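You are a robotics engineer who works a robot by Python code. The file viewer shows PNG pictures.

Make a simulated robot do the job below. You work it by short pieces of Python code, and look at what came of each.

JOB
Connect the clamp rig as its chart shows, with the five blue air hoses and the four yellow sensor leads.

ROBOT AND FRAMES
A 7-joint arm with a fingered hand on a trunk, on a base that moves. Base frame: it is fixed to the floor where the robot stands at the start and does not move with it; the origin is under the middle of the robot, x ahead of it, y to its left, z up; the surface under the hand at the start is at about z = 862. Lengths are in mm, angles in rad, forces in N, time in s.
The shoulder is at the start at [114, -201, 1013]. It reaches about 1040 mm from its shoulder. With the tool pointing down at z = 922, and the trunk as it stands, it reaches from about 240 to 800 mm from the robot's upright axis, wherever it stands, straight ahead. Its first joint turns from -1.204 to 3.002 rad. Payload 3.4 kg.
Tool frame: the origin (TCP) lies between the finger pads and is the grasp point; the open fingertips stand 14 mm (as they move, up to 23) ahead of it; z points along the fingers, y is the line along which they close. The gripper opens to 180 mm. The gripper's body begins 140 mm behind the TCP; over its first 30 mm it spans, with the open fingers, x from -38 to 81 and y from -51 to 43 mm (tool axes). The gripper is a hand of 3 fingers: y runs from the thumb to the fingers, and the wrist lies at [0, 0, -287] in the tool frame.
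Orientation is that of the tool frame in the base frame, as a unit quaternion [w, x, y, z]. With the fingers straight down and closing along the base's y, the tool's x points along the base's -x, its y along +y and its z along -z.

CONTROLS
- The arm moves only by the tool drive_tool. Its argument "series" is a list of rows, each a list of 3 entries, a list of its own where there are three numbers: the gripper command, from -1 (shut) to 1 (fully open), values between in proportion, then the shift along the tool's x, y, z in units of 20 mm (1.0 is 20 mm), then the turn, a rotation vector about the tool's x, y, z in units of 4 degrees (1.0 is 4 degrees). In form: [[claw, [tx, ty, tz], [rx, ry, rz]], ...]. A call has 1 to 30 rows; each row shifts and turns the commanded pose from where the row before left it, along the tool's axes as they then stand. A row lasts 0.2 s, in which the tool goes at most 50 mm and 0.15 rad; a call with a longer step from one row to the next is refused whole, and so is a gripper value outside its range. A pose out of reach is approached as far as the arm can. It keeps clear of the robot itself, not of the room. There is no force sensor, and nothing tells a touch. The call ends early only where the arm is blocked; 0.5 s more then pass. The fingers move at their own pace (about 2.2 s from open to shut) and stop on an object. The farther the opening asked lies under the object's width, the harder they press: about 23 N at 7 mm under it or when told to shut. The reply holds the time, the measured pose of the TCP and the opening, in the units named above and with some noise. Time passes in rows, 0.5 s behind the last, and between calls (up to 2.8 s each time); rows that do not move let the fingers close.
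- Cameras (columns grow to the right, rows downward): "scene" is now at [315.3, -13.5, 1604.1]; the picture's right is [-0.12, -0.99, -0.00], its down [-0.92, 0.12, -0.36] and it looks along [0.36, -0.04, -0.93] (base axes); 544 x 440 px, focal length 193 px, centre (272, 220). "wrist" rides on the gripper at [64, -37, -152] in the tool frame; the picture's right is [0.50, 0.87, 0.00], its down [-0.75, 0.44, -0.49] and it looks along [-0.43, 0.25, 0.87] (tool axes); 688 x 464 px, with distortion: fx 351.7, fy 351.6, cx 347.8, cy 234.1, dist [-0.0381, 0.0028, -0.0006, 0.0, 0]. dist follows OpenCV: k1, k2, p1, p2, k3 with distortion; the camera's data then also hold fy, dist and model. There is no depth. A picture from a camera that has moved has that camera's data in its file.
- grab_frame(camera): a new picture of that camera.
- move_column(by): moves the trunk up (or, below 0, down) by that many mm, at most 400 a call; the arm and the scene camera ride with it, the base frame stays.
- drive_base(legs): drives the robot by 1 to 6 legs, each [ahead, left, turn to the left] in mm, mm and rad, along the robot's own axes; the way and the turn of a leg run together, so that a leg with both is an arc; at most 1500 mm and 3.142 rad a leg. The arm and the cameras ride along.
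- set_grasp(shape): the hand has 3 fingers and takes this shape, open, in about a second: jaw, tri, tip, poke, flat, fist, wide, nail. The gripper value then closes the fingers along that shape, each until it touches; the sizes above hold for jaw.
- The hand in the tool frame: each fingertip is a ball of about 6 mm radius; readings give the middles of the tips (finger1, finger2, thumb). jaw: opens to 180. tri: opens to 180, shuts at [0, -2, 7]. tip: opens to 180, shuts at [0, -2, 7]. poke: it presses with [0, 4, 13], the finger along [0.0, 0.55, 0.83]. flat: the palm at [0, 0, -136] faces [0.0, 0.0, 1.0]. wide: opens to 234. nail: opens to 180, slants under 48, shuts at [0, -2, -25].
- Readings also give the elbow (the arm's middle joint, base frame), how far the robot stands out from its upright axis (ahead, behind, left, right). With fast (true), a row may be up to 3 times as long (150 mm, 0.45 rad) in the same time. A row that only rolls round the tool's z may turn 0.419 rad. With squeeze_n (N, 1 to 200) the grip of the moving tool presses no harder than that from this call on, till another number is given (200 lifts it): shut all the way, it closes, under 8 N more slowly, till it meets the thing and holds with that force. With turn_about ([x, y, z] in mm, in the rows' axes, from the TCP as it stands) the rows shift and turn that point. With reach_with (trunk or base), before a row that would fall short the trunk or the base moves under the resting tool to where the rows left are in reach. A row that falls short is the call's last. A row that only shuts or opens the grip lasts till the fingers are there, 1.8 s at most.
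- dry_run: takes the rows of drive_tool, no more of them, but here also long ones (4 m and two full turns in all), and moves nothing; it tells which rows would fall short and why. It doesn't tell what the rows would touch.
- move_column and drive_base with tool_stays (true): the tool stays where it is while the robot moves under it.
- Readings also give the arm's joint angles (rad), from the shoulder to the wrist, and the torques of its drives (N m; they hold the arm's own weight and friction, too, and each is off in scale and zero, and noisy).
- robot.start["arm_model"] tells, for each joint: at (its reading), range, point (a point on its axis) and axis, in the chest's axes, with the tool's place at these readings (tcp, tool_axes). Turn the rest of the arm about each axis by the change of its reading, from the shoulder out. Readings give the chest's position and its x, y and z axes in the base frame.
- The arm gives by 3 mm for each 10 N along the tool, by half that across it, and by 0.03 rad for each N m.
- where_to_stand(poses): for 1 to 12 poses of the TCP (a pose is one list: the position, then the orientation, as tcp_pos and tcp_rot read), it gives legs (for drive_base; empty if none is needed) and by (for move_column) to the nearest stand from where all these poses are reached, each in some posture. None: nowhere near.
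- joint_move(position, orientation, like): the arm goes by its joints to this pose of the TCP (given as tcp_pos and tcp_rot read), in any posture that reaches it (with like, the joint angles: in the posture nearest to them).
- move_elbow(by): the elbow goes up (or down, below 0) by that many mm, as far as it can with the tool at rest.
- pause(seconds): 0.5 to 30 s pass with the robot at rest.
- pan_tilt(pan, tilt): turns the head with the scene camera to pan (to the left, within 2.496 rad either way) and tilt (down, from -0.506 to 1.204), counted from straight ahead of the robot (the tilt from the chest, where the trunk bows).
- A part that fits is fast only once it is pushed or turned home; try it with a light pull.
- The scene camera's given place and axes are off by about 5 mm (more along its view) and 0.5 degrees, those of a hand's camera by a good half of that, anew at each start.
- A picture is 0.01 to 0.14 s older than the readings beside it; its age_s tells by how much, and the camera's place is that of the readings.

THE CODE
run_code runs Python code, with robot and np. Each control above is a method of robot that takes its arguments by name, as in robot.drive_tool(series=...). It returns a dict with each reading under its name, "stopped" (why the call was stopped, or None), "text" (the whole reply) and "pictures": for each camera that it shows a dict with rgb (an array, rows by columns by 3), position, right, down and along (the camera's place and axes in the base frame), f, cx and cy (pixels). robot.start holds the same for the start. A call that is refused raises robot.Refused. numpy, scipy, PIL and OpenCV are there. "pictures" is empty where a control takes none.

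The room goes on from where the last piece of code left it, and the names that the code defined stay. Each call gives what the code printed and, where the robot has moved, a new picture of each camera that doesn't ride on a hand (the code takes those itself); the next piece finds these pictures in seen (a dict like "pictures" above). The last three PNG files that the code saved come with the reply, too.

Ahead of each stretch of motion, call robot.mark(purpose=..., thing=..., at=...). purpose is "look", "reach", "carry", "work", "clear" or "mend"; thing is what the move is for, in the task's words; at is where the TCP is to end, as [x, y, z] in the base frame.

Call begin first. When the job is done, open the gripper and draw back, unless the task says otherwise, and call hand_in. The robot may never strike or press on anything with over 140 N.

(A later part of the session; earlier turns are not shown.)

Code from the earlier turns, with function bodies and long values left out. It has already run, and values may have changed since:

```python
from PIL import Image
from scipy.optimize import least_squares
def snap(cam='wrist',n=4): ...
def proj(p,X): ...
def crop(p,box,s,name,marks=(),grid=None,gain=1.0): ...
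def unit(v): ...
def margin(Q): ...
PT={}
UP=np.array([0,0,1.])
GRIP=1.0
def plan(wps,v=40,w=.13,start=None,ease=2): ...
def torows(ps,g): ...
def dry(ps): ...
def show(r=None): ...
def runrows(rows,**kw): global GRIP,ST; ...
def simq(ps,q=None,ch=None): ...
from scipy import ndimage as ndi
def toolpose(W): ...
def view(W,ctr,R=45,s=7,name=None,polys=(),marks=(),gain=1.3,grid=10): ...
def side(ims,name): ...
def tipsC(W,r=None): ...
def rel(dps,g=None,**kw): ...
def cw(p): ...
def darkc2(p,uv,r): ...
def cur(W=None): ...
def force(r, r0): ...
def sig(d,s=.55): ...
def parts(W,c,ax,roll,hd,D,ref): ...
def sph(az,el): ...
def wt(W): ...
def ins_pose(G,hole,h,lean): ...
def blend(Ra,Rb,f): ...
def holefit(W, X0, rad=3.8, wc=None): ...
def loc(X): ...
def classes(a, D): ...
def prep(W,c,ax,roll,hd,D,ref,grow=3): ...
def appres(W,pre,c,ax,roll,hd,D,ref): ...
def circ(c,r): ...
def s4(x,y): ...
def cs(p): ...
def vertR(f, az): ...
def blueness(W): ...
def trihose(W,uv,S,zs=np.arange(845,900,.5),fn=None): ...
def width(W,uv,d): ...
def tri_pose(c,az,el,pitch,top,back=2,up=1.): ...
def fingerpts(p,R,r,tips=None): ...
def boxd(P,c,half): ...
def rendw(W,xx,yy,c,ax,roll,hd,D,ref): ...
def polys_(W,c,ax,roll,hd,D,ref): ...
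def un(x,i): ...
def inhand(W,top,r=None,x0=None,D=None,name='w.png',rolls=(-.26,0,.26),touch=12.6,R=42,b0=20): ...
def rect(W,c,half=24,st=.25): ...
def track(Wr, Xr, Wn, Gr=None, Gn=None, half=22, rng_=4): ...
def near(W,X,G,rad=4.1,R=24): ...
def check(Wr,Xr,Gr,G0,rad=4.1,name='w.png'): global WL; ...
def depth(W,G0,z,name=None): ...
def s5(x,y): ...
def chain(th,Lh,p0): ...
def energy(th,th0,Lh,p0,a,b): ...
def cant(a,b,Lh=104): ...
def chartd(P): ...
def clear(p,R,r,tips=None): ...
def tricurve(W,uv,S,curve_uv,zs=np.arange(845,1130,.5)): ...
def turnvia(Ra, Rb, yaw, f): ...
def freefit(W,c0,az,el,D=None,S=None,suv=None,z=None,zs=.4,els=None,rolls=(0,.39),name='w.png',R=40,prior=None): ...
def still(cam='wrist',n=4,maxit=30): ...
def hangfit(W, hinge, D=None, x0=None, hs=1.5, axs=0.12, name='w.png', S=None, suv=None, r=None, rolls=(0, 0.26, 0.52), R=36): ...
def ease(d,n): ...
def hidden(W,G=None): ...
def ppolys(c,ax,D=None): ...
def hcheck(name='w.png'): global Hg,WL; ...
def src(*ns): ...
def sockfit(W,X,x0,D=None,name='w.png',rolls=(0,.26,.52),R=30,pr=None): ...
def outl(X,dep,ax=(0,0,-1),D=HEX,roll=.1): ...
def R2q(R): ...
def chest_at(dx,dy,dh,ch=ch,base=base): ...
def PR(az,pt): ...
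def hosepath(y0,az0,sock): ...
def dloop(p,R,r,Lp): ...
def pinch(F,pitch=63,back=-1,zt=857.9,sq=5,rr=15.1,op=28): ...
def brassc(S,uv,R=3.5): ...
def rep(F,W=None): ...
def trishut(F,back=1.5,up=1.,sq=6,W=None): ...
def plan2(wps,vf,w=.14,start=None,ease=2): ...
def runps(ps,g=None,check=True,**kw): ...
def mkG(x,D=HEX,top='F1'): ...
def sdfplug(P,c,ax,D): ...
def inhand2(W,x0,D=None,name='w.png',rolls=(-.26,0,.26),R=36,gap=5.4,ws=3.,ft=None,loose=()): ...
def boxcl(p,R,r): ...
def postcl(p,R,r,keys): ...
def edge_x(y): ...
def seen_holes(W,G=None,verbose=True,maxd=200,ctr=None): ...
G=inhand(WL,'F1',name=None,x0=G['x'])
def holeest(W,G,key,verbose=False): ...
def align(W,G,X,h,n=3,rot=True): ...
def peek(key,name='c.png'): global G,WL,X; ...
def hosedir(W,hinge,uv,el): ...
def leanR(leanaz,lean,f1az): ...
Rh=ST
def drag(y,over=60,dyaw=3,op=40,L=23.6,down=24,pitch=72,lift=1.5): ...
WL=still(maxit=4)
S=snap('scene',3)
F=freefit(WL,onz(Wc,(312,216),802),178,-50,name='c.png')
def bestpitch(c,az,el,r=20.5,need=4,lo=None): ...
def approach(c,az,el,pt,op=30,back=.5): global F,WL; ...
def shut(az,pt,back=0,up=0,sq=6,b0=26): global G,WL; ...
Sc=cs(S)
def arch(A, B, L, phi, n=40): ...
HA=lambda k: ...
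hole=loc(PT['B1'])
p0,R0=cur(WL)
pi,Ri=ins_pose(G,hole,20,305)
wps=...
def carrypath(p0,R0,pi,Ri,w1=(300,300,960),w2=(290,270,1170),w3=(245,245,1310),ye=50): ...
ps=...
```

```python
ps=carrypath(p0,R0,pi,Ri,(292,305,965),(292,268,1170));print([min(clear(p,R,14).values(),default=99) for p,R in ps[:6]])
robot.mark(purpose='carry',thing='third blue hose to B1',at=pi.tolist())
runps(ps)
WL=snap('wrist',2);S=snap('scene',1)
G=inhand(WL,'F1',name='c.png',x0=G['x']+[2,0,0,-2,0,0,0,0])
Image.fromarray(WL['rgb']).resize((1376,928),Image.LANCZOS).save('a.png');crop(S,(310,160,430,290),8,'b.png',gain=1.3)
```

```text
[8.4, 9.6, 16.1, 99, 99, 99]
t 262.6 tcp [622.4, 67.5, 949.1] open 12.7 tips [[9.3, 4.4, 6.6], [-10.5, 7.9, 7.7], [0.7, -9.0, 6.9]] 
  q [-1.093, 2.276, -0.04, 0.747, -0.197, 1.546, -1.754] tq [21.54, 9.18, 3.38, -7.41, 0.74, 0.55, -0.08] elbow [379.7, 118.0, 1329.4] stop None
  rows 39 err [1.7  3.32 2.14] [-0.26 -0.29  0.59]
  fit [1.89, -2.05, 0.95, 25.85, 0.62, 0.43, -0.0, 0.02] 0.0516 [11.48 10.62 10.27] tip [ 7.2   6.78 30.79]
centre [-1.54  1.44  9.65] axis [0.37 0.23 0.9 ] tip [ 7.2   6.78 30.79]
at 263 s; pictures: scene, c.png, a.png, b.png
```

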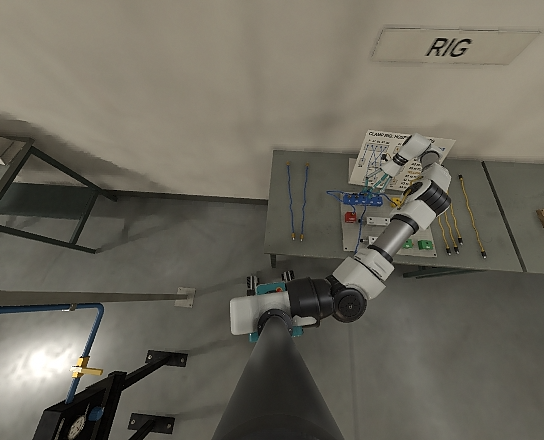

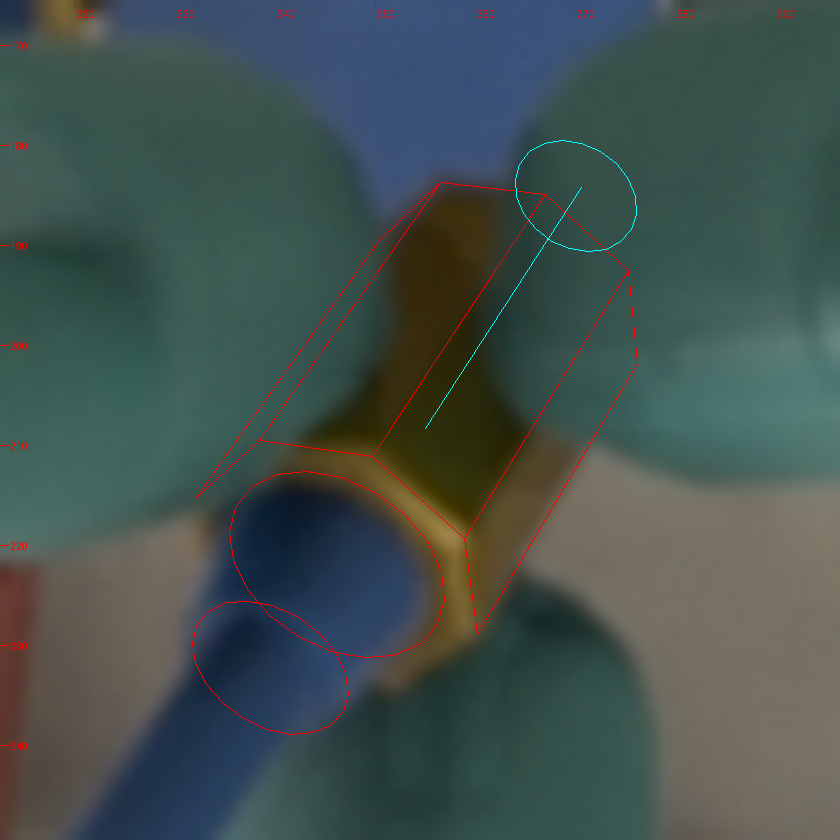

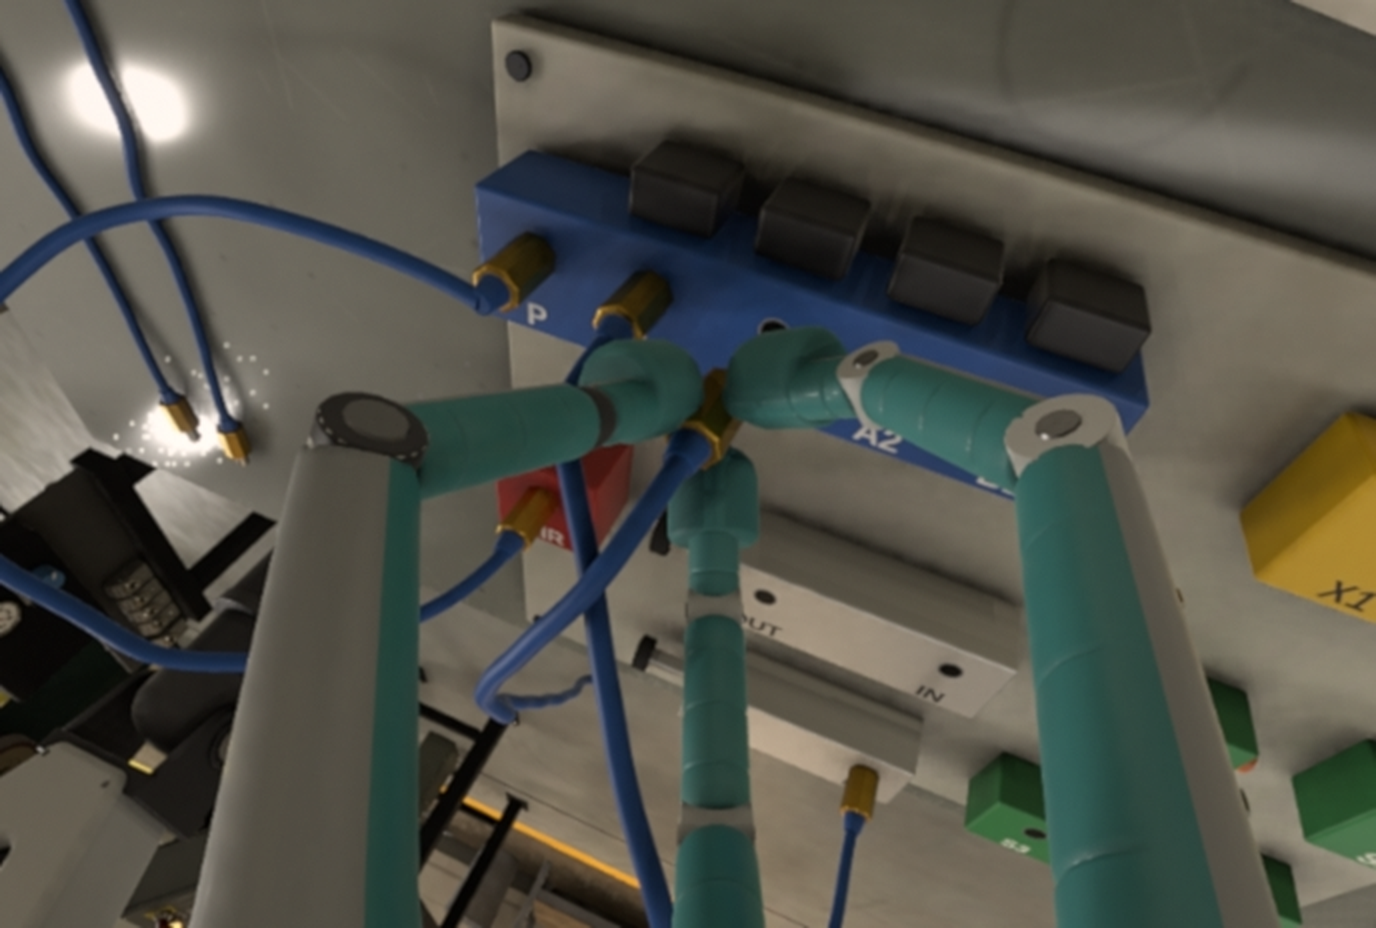

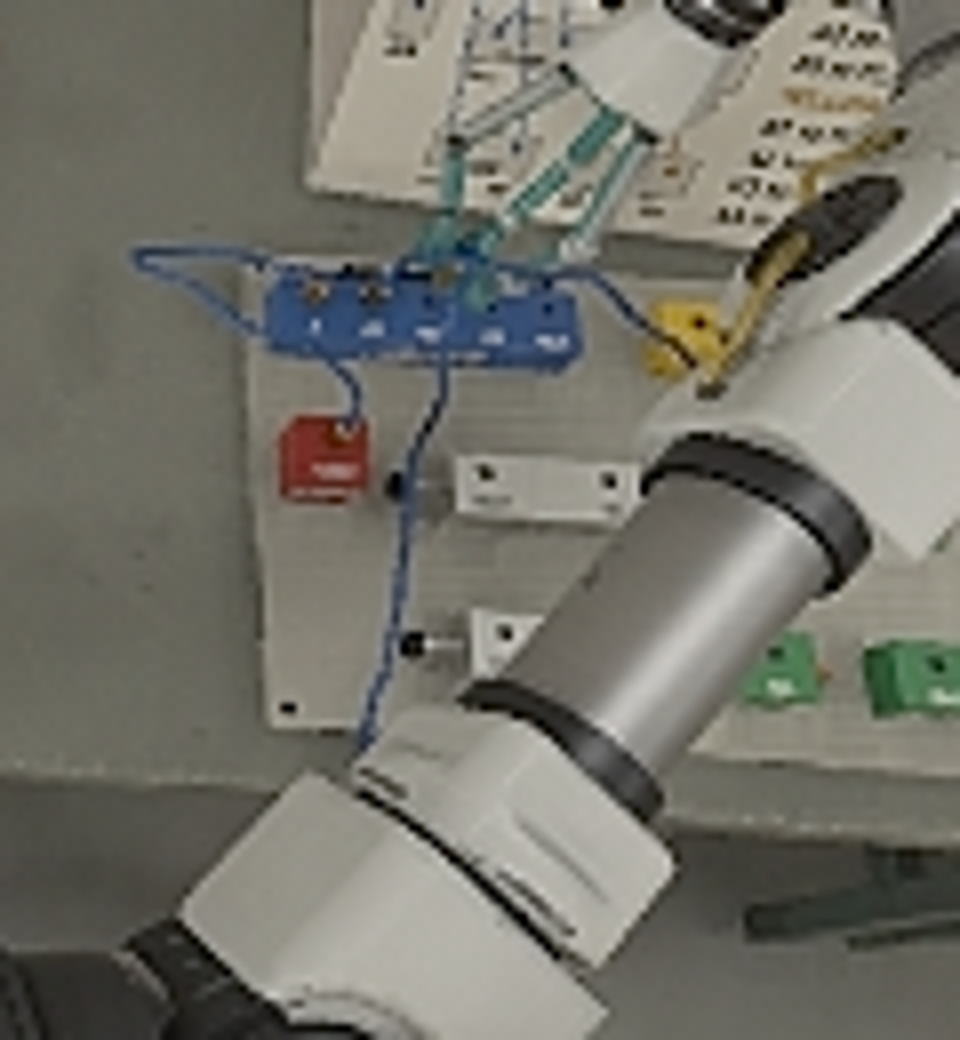

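```python
WL=snap('wrist',3);G=inhand(WL,'F1',name=None,x0=G['x']);X=holeest(WL,G,'B1',True);print(X-hole)
Wc=cw(WL);a,Ra=toolpose(WL);print('tip',a+Ra@G['tip']-X,Ra@G['ax'])
i1=view(Wc,hole,22,18,None,polys=[(circ(X,4.1),'yellow'),(circ(X,5.3),'yellow')],gain=1.5)
ims=[i1]
for k in('P','A1'):
    K=sockfit(WL,loc(PT[k])+X-hole,[11.7,0,0],name=None,R=24);ims.append(K['im'].resize((500,500)))
side(ims,'c.png')
print(dry([(a,Ra),(a-[0,0,20],Ra),(a-[0,0,45],Ra)]))
```

```text
fit [1.85, -1.54, 1.25, 23.09, -0.45, 0.4, -0.03, 0.01] 0.0557 [11.22 10.52 10.7 ] tip [ 6.69  6.27 30.99]
centre [-1.38  1.82  9.38] axis [0.34 0.19 0.92] tip [ 6.69  6.27 30.99]
    COUT [ 1.93 -0.65] 4.21 36 74 ok
    CIN [ 2.32 -0.36] 4.19 36 76 ok
  holes {'COUT': [1.9, -0.6], 'CIN': [2.3, -0.4]}
[ 2.09 -0.53  0.  ]
tip [-2.08  3.52 19.98] [-0.03  0.02 -1.  ]
  fit [11.05, 0.03, 0.02, -0.14, -0.59, -0.38] 0.0688 hinge [625.87 142.44 928.98]
  fit [11.0, 0.02, 0.03, 0.21, -0.49, -0.3] 0.0648 hinge [625.98 142.4  929.02]
  fit [11.0, 0.02, 0.03, 0.21, -0.49, -0.3] 0.0648 hinge [625.98 142.4  929.02]
  fit [10.34, -0.01, 0.03, -0.14, -0.3, -0.24] 0.0601 hinge [623.99 102.77 929.68]
  fit [10.26, -0.02, 0.02, 0.52, -0.42, -0.42] 0.0586 hinge [624.13 102.69 929.76]
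  fit [10.22, -0.02, 0.02, 0.53, -0.43, -0.48] 0.0588 hinge [624.16 102.69 929.8 ]
would fall short: row 2 (row 2: joint 1 at its end (1 is at the shoulder); short by 21.0 mm and 0.0 rad; another posture of the arm reaches the last pose; with reach_with the robot looks for a place from which the rows are in reach)
fingertips at the last pose, as now bent (base frame): [[625.0, 61.0, 895.0], [606.0, 66.0, 901.0], [623.0, 77.0, 901.0]]
at 265 s; pictures: scene, c.png
```

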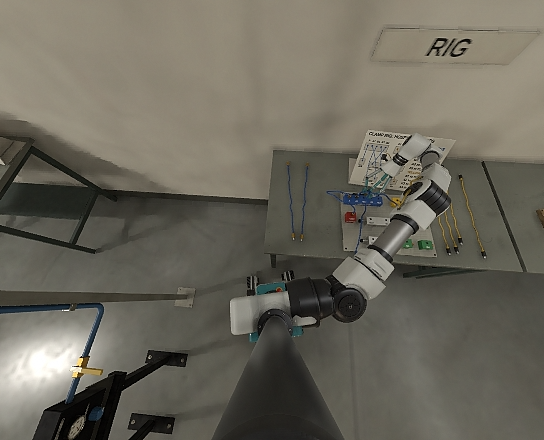

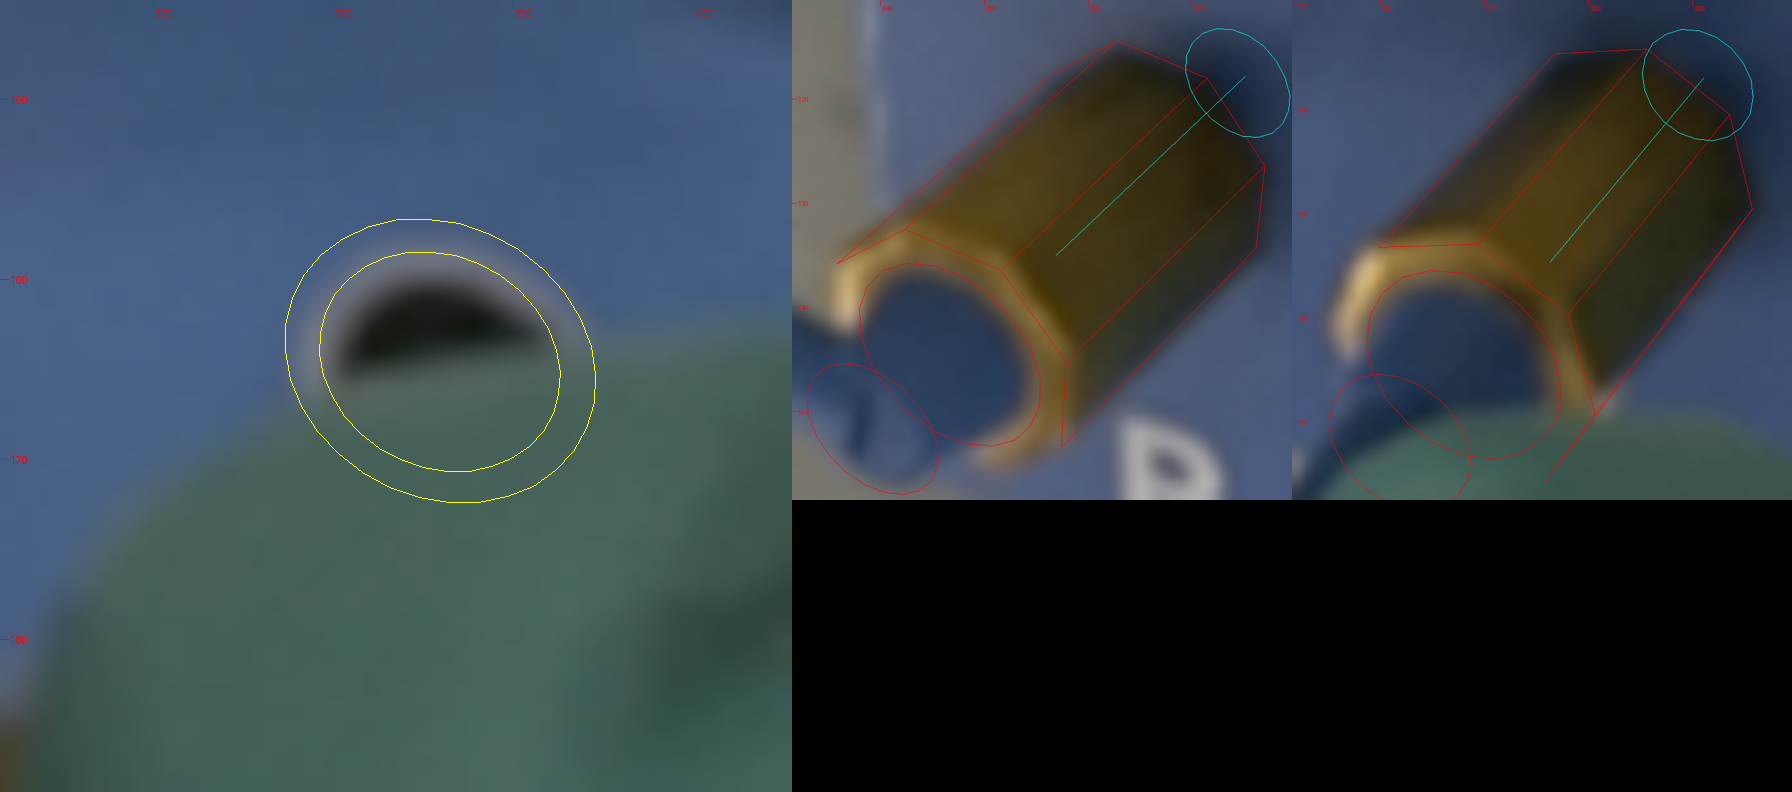

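```python
robot.mark(purpose='carry',thing='third blue hose to B1',at=a.tolist())
ST=robot.move_elbow(by=-70);show()
def arcfit(W,X0,G=None,rad=4.15):
    # the visible part of a socket's rim, radius fixed
    Wc=cw(W);g=ndi.gaussian_filter(W['rgb'].astype(float).mean(2),.5);hid=ndi.binary_erosion(hidden(W,G),iterations=0) if False else hidden(W,G);X=np.array(X0,float);an=np.arange(48)*np.pi/24;E=np.c_[np.cos(an),np.sin(an),0*an];rr=np.arange(1.5,rad+2.5,.1)
    for it in range(3):
        P=[]
        for e in E:
            uv=proj(Wc,X+rr[:,None]*e);m=(rr>rad-1.6)&(rr<rad+1.2)
            if hid[uv[m&(rr>rad-.9),1].round().astype(int),uv[m&(rr>rad-.9),0].round().astype(int)].any(): continue
            d=np.gradient(ndi.map_coordinates(g,uv.T[::-1],order=1));i=np.where(m)[0][d[m].argmax()]
            if d[i]>1.2: P.append((X+rr[i]*e)[:2])
        if len(P)<8: return None
        P=np.array(P);s=least_squares(lambda x:np.r_[np.linalg.norm(P-x,axis=1)-rad,(x-X0[:2])*.1],X[:2],loss='cauchy',f_scale=.2);X[:2]=s.x
    return X,len(P)
WL=snap('wrist',3);G=inhand(WL,'F1',name=None,x0=G['x']);X0=holeest(WL,G,'B1');r=arcfit(WL,X0-[.6,0,0],G);print(X0-hole,r)
a,Ra=toolpose(WL);print(dry([(a,Ra),(a-[0,0,20],Ra),(a-[0,0,45],Ra)]))
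X=r[0] if r else X0;print('tip',a+Ra@G['tip']-X,Ra@G['ax'])
side([G['im'],view(cw(WL),hole,22,18,None,polys=[(circ(X,4.1),'yellow'),(circ(X,5.3),'yellow')],gain=1.5)],'c.png')
```

```text
t 265.4 tcp [622.4, 67.2, 949.4] open 12.2 tips [[9.3, 5.3, 6.3], [-10.5, 7.9, 7.7], [0.7, -9.0, 6.9]] 
  q [-1.084, 2.241, 0.056, 0.735, -0.293, 1.571, -1.717] tq [20.49, 9.62, 3.86, -7.6, 0.76, 0.66, -0.12] elbow [370.8, 110.1, 1319.6] stop None
  fit [1.71, -1.56, 0.95, 23.35, -0.45, 0.38, -0.02, 0.01] 0.056 [11.37 10.6  10.7 ] tip [ 6.87  6.33 30.73]
centre [-1.28  1.83  9.16] axis [0.35 0.19 0.92] tip [ 6.87  6.33 30.73]
  holes {'COUT': [2.2, -1.0], 'CIN': [2.5, -0.3]}
[ 2.29 -0.7   0.  ] None
would fall short: row 2 (row 2: joint 1 at its end (1 is at the shoulder); short by 10.0 mm and 0.0 rad; another posture of the arm reaches the last pose; with reach_with the robot looks for a place from which the rows are in reach)
fingertips at the last pose, as now bent (base frame): [[625.0, 61.0, 895.0], [606.0, 66.0, 901.0], [623.0, 77.0, 901.0]]
tip [-1.85  3.46 20.3 ] [-0.02  0.01 -1.  ]
at 266 s; pictures: scene, c.png
```

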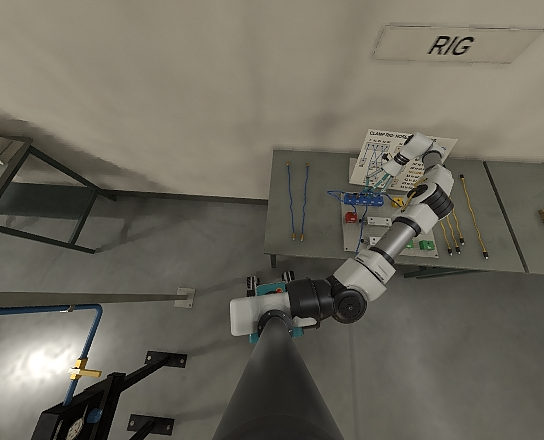

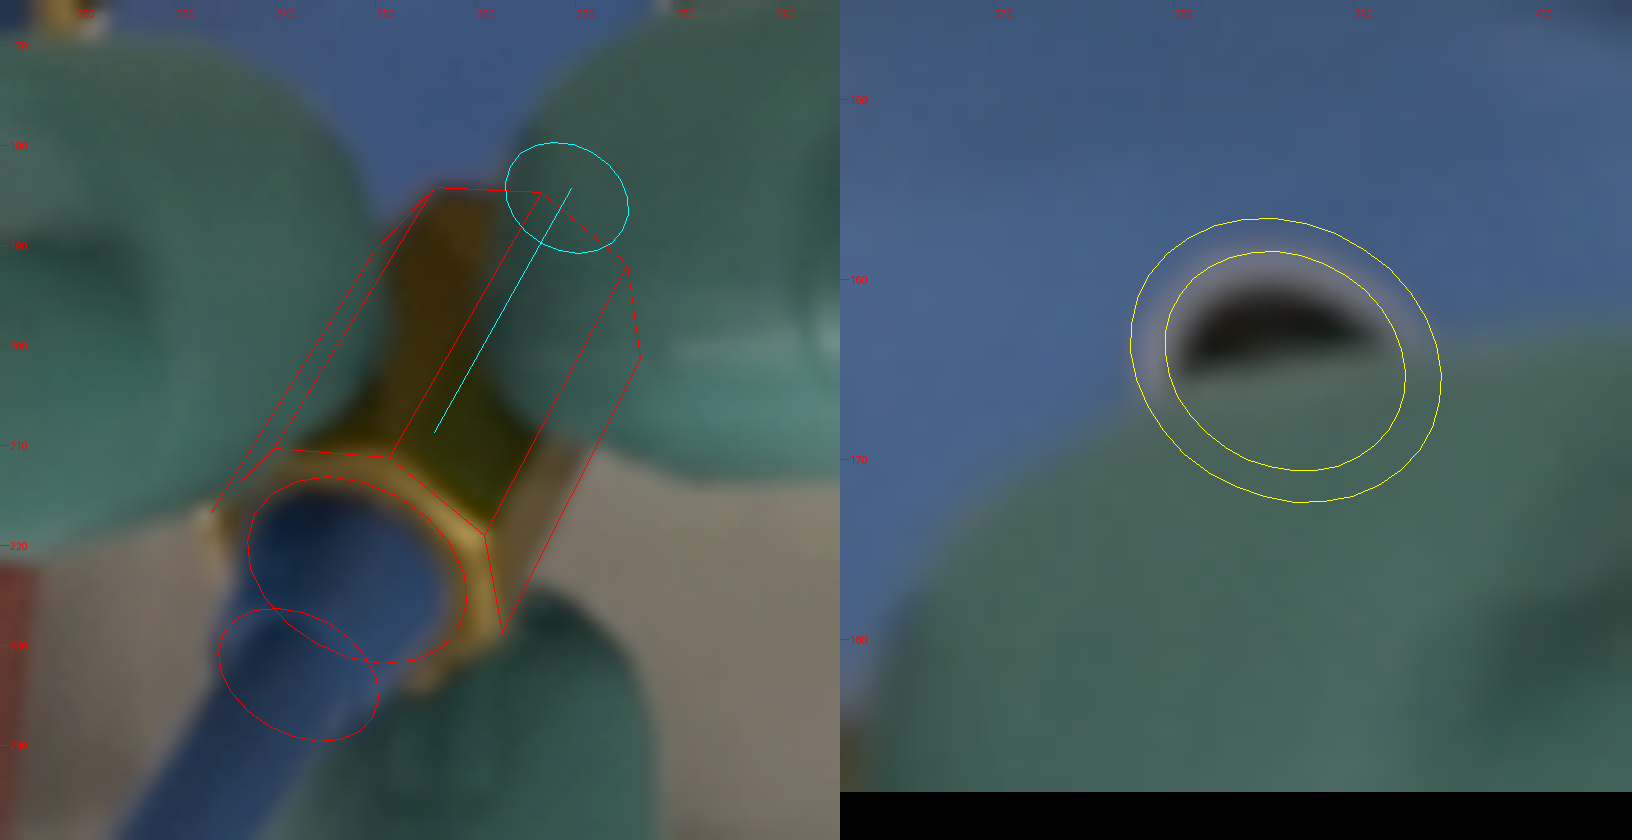

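```python
ST=robot.move_column(by=-50,tool_stays=True);show();print(ST['chest position'])
WL=snap('wrist',3);G=inhand(WL,'F1',name=None,x0=G['x']);X0=holeest(WL,G,'B1');print(X0-hole)
a,Ra=toolpose(WL);print(dry([(a,Ra),(a-[0,0,20],Ra),(a-[0,0,48],Ra)]))
X=X0+[-.9,-.2,0];print('tip',a+Ra@G['tip']-X,Ra@G['ax'])
side([G['im'],view(cw(WL),hole,22,18,None,polys=[(circ(X,4.1),'yellow'),(circ(X,5.3),'yellow')],gain=1.5)],'c.png')
```

```text
t 267.1 tcp [622.4, 66.9, 948.8] open 11.9 tips [[9.3, 5.3, 6.3], [-11.9, 7.4, 7.1], [-0.3, -9.3, 6.4]] 
  q [-0.901, 2.229, 0.024, 0.787, -0.363, 1.628, -1.679] tq [19.51, 13.35, 4.01, -7.43, 0.97, 0.65, -0.18] elbow [363.9, 105.5, 1300.2] stop None
[83.9, 576.3, 1195.7]
  fit [2.74, -1.45, 0.95, 24.11, 0.45, 0.41, 0.02, 0.02] 0.057 [11.86 10.94 10.66] tip [ 6.58  6.84 31.13]
centre [-1.63  1.88  9.68] axis [0.35 0.21 0.91] tip [ 6.58  6.84 31.13]
  holes {'COUT': [-0.3, 0.3], 'CIN': [0.2, 0.4]}
[-0.09  0.31  0.  ]
every row is in reach
fingertips at the last pose, as now bent (base frame): [[626.0, 61.0, 892.0], [606.0, 66.0, 898.0], [624.0, 77.0, 897.0]]
tip [-0.36  3.87 21.37] [-0.03 -0.01 -1.  ]
at 267 s; pictures: scene, c.png
```

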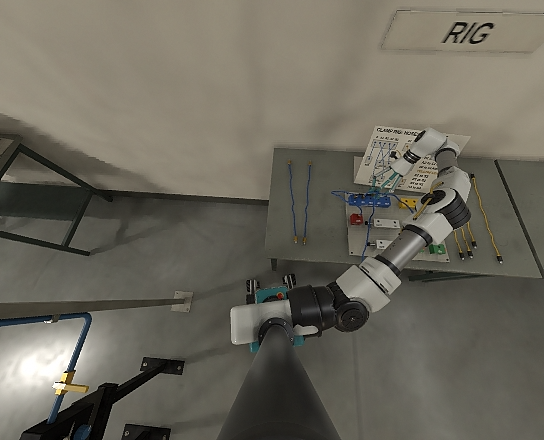

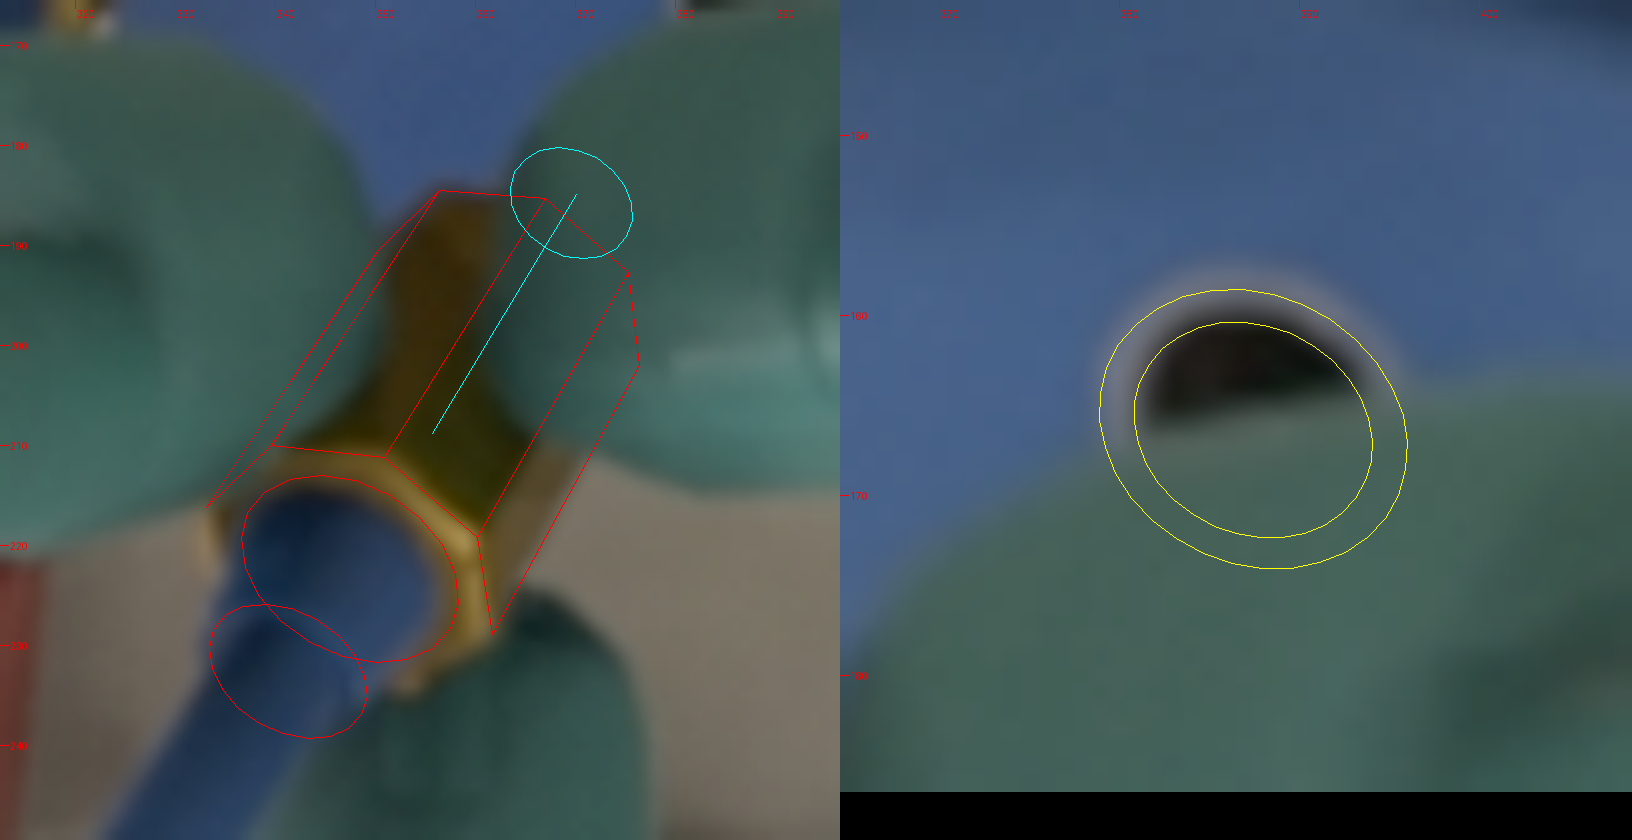

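```python
X=X+[.7,-.2,0];Wh,Xh,Gh=WL,X.copy(),G
def peek(key,name='c.png'):
    global WL,G,X
    WL=snap('wrist',3);G=inhand(WL,'F1',name=None,x0=G['x'],D=G['D']);X1=holeest(WL,G,key);X=track(Wh,Xh,WL,Gh,G);a,Ra=toolpose(WL);h=loc(PT[key])
    e=a+Ra@G['tip']-X;print('track',(X-h)[:2],'holes',None if X1 is None else (X1-h)[:2],'\ntip-hole',e,'axis',Ra@G['ax'],'F',force(ST,Rh));G['im'].save(name);return e
robot.mark(purpose='work',thing='blue hose plug into B1',at=(a-[0,3,33]).tolist())
align(WL,G,X,2.5,n=4);Rh=ST
e=peek('B1')
```

```text
t 268.3 tcp [623.9, 62.2, 931.5] open 11.9 tips [[9.3, 5.3, 6.3], [-12.1, 6.9, 7.3], [-0.3, -9.3, 6.4]] 
  q [-0.906, 2.196, 0.035, 0.813, -0.363, 1.569, -1.695] tq [19.45, 12.54, 3.77, -6.55, 0.75, 0.46, -0.09] elbow [358.0, 97.7, 1294.9] stop None
  fit [2.59, -1.03, 1.06, 22.85, 0.3, 0.34, -0.01, -0.03] 0.0976 [11.68 10.99 10.74] tip [ 6.32  6.59 31.09]
centre [-1.52  1.93  9.44] axis [0.33 0.2  0.92] tip [ 6.32  6.59 31.09]
  holes {'CIN': [2.6, -0.3]}
track [ 1.21 -0.59] holes [ 2.63 -0.28] 
tip-hole [-0.27 -0.55  2.05] axis [-0.01  0.02 -1.  ] F [0. 0. 0.]
at 268 s; pictures: scene, c.png
```

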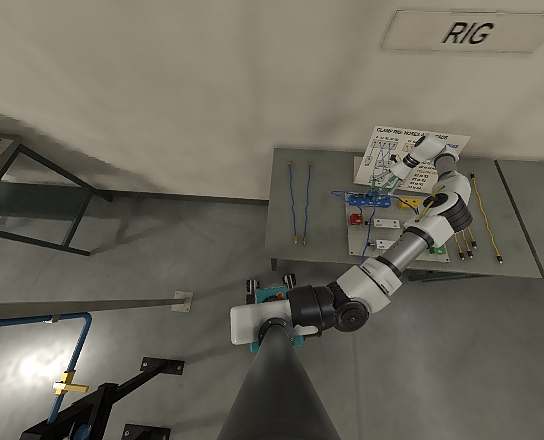

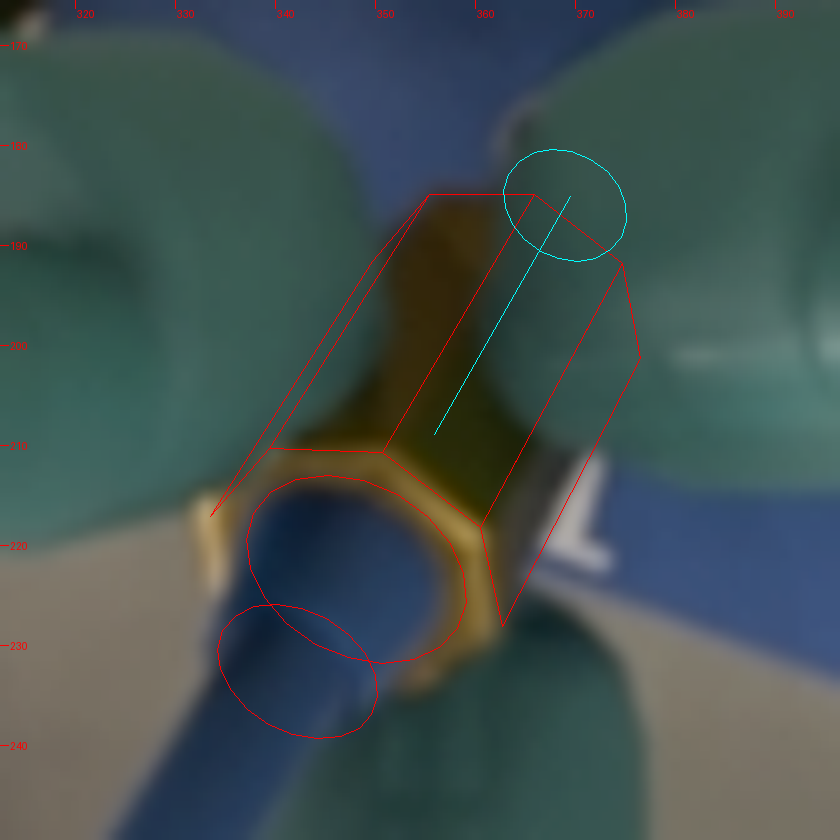

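```python
rel([[-e[0],-e[1],-1.2],[0,0,-2.5],[0,0,-2.5],[0,0,-1.8]])
e=peek('B1')
```

```text
t 269.5 tcp [622.5, 62.2, 925.8] open 11.6 tips [[9.3, 5.3, 6.3], [-12.1, 6.9, 7.3], [-0.3, -9.3, 6.4]] 
  q [-0.923, 2.196, 0.038, 0.812, -0.358, 1.56, -1.698] tq [17.68, 12.45, 4.37, -6.71, 0.77, 0.18, -0.16] elbow [361.8, 98.6, 1291.2] stop None
  fit [2.15, -0.9, 1.2, 23.28, 1.82, 0.37, 0.01, -0.02] 0.093 [11.57 10.96 10.87] tip [ 6.01  7.37 30.52]
centre [-1.66  2.09  8.95] axis [0.33 0.22 0.92] tip [ 6.01  7.37 30.52]
  holes {'CIN': [2.3, 1.1]}
track [1.96 0.41] holes [2.29 1.11] 
tip-hole [-1.06 -0.2  -3.77] axis [-0.02  0.   -1.  ] F [-0.85 -0.57  2.1 ]
at 270 s; pictures: scene, c.png
```

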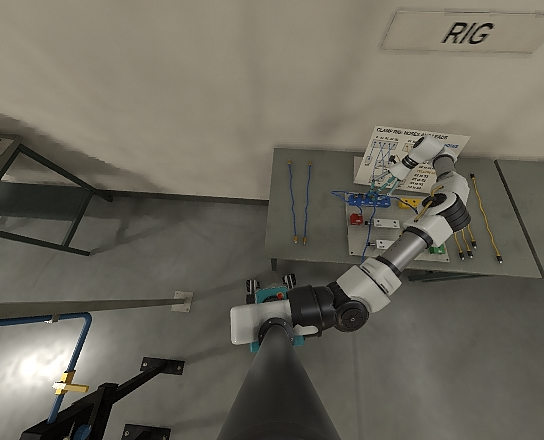

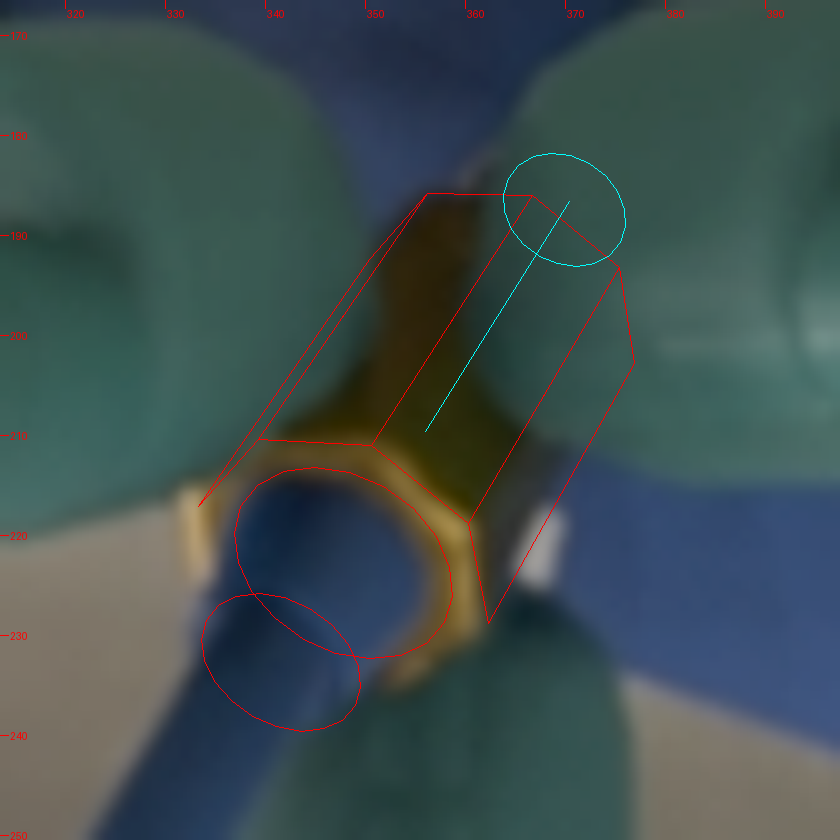

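```python
rel([[.4,0,-2],[0,0,-4],[0,0,-4.5],[0,0,-4],[0,0,-2.5]],squeeze_n=11)
e=peek('B1')
```

```text
t 270.8 tcp [623.4, 63.4, 913.3] open 12.0 tips [[6.2, 3.0, 5.3], [-12.7, 6.4, 6.9], [-0.1, -8.1, 6.3]] 
  q [-0.96, 2.196, 0.051, 0.803, -0.346, 1.543, -1.709] tq [12.95, 9.98, 2.49, -3.96, 0.02, -0.4, -0.13] elbow [364.6, 100.1, 1281.1] stop None
  fit [-21.49, -0.48, 1.5, -1.67, 17.82, 0.15, 0.13, -0.03] 0.1736 [9.52 9.88 9.79] tip [-3.68  1.93  7.6 ]
centre [  0.48  -3.97 -14.76] axis [-0.18  0.25  0.95] tip [-3.68  1.93  7.6 ]
  holes {'A2': [0.1, -1.0], 'CIN': [0.6, -0.7]}
track [-4.29 -2.84] holes [ 0.14 -1.  ] 
tip-hole [4.19 2.06 9.09] axis [-0.48  0.16 -0.86] F [ 0.18 -2.43 12.17]
at 271 s; pictures: scene, c.png
```

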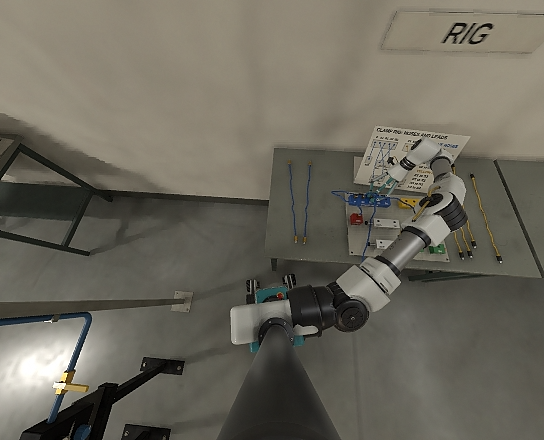

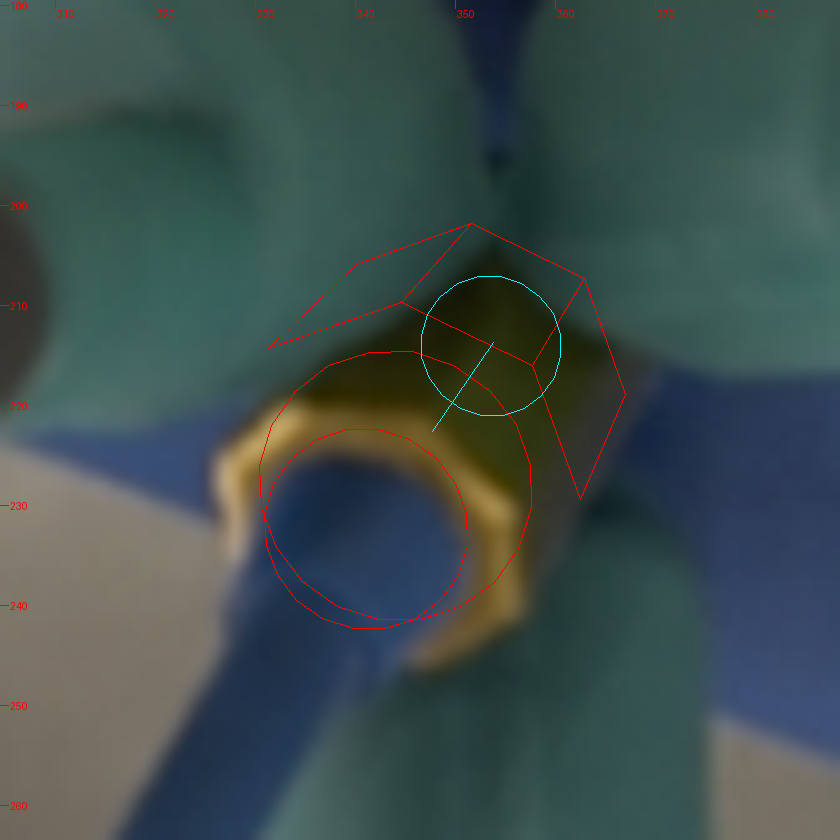

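```python
WL=snap('wrist',3);S=snap('scene',3)
Image.fromarray(WL['rgb']).resize((1376,928),Image.BICUBIC).save('a.png')
view(cw(WL),(352,225),70,7,'b.png',gain=1.5)
Image.fromarray(S['rgb']).resize((1088,880),Image.BICUBIC).save('c.png')
print(ST['text'])
```

```text
time_s: 270.8
tcp_pos: [623.4, 63.4, 913.3]
tcp_rot: [-0.145, 0.957, -0.204, -0.149]
opening: 12.0
shape: jaw
fingertips: [[6.2, 3.0, 5.3], [-12.7, 6.4, 6.9], [-0.1, -8.1, 6.3]]
joint angles: [-0.96, 2.196, 0.051, 0.803, -0.346, 1.543, -1.709]
joint torques: [12.95, 9.98, 2.49, -3.96, 0.02, -0.4, -0.13]
elbow: [364.6, 100.1, 1281.1]
joints allow a turn about the tool's z of: [5.061, -1.396]
trunk travel left (down, up): [-301.0, 242.0]
robot x, y, heading: [58.0, 576.2, 0.115]
stands out: [636.0, 279.0, 255.0, 790.0]
chest position: [82.1, 577.0, 1194.3]
chest axes: [[0.9912, 0.1107, -0.0725], [-0.1106, 0.9938, 0.0056], [0.0726, 0.0025, 0.9974]]
head pan, tilt: [-0.126, 1.196]
at 271 s; pictures: a.png, b.png, c.png
```

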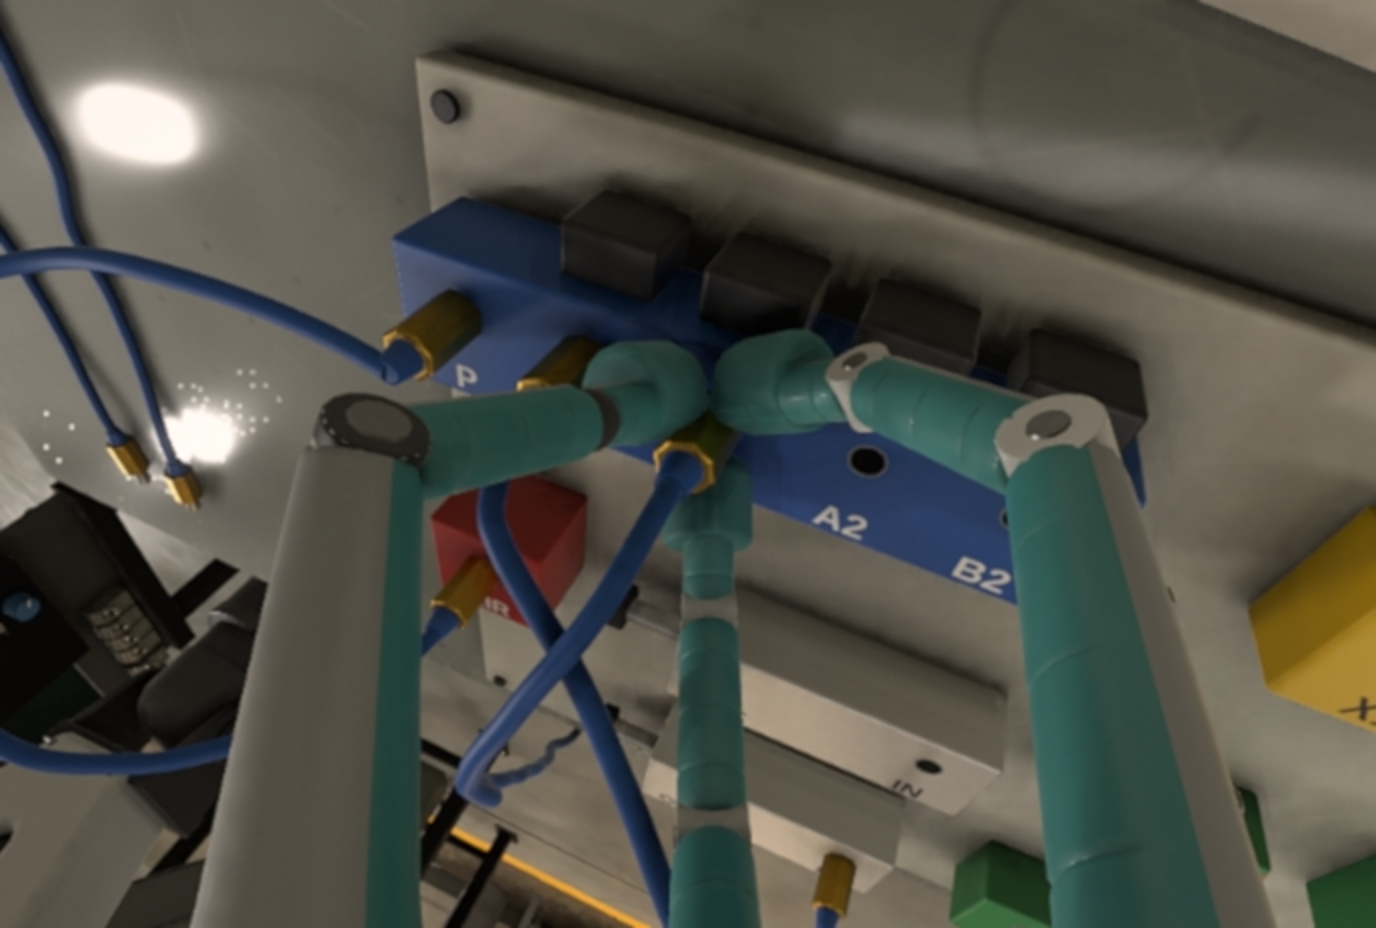

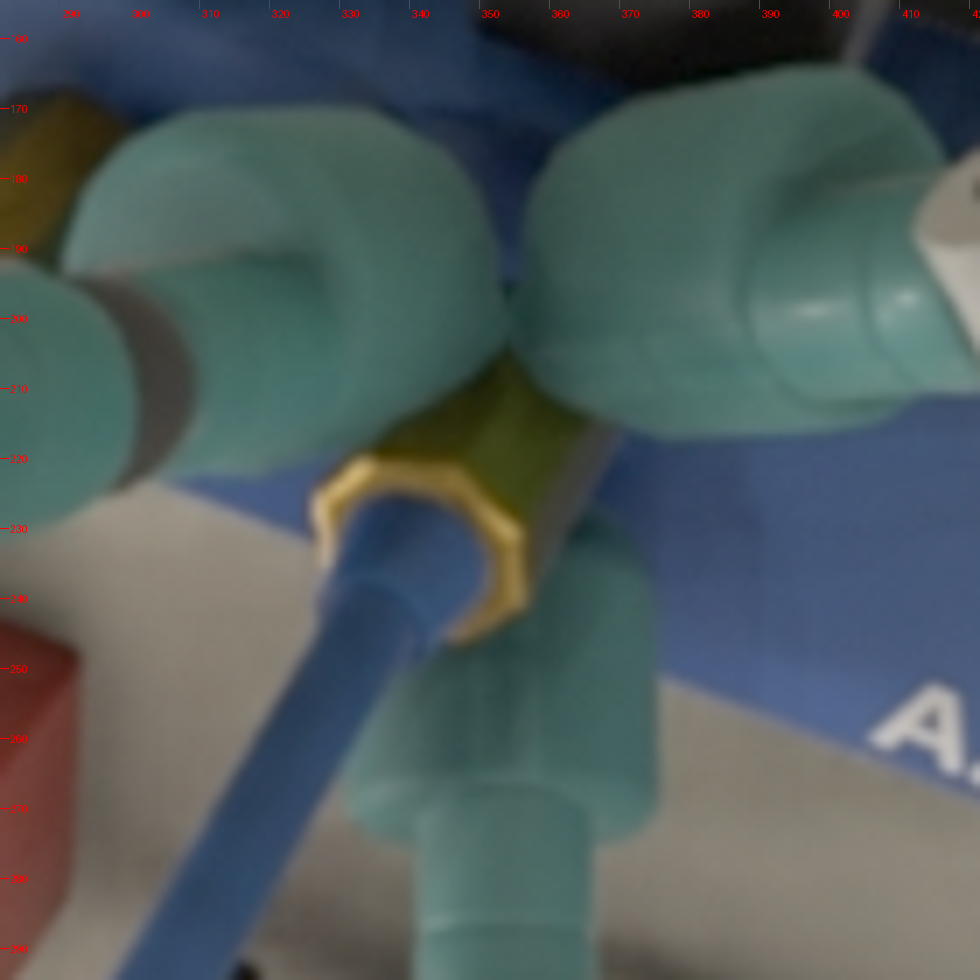

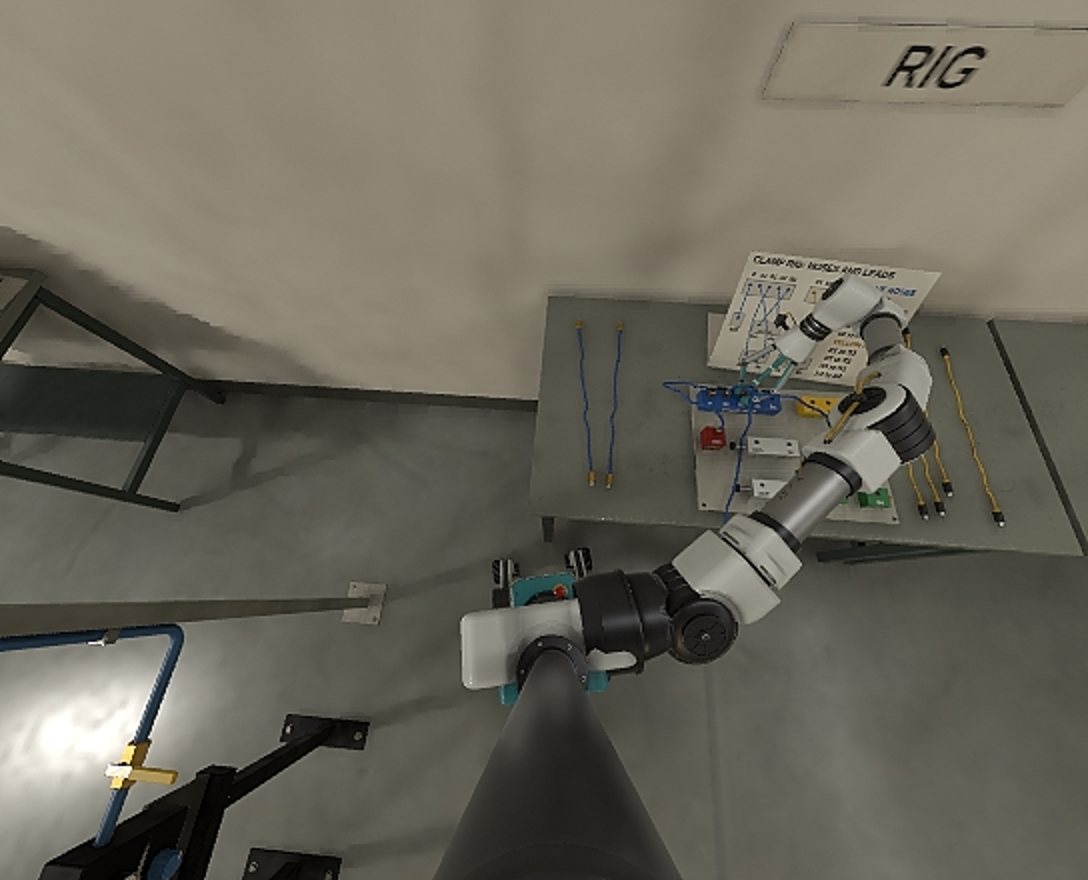

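```python
G=mkG([-2,-1,1,23,1,.37,0,0])
Xs=seen_holes(WL,G,True,maxd=200,ctr=hole)
X=holeest(WL,G,'B1');print(X-hole)
sB=sockfit(WL,X,[9,0,0],name=None)
sP=sockfit(WL,loc(PT['P'])+(X-hole),[11,0,0],name=None)
side([sB['im'],sP['im']],'a.png')
print(tipsC(WL).round(1),force(ST,Rh))
```

```text
A2 [ 0.11 -1.02] 4.14 36 57 ok
    CIN [ 0.61 -0.73] 4.31 36 74 ok
  holes {'A2': [0.1, -1.0], 'CIN': [0.6, -0.7]}
[ 0.17 -0.98  0.  ]
  fit [6.53, -0.07, 0.03, -0.15, -0.01, 0.16] 0.0791 hinge [620.84  62.6  933.42]
  fit [6.54, -0.07, 0.03, -0.15, -0.01, 0.16] 0.079 hinge [620.83  62.61 933.42]
  fit [6.53, -0.07, 0.03, 0.64, -0.01, 0.16] 0.0791 hinge [620.84  62.6  933.43]
  fit [12.21, 0.02, -0.01, -0.02, -0.18, 0.17] 0.0662 hinge [624.44 143.81 927.83]
  fit [12.1, 0.03, -0.0, 0.2, -0.02, 0.33] 0.0641 hinge [624.52 143.72 927.94]
  fit [12.21, 0.02, -0.01, 0.77, -0.17, 0.18] 0.0661 hinge [624.44 143.82 927.83]
[[626.4  58.7 904.3]
 [608.1  62.8 908.6]
 [625.5  70.9 907.9]] [ 0.18 -2.43 12.17]
at 271 s; pictures: a.png
```

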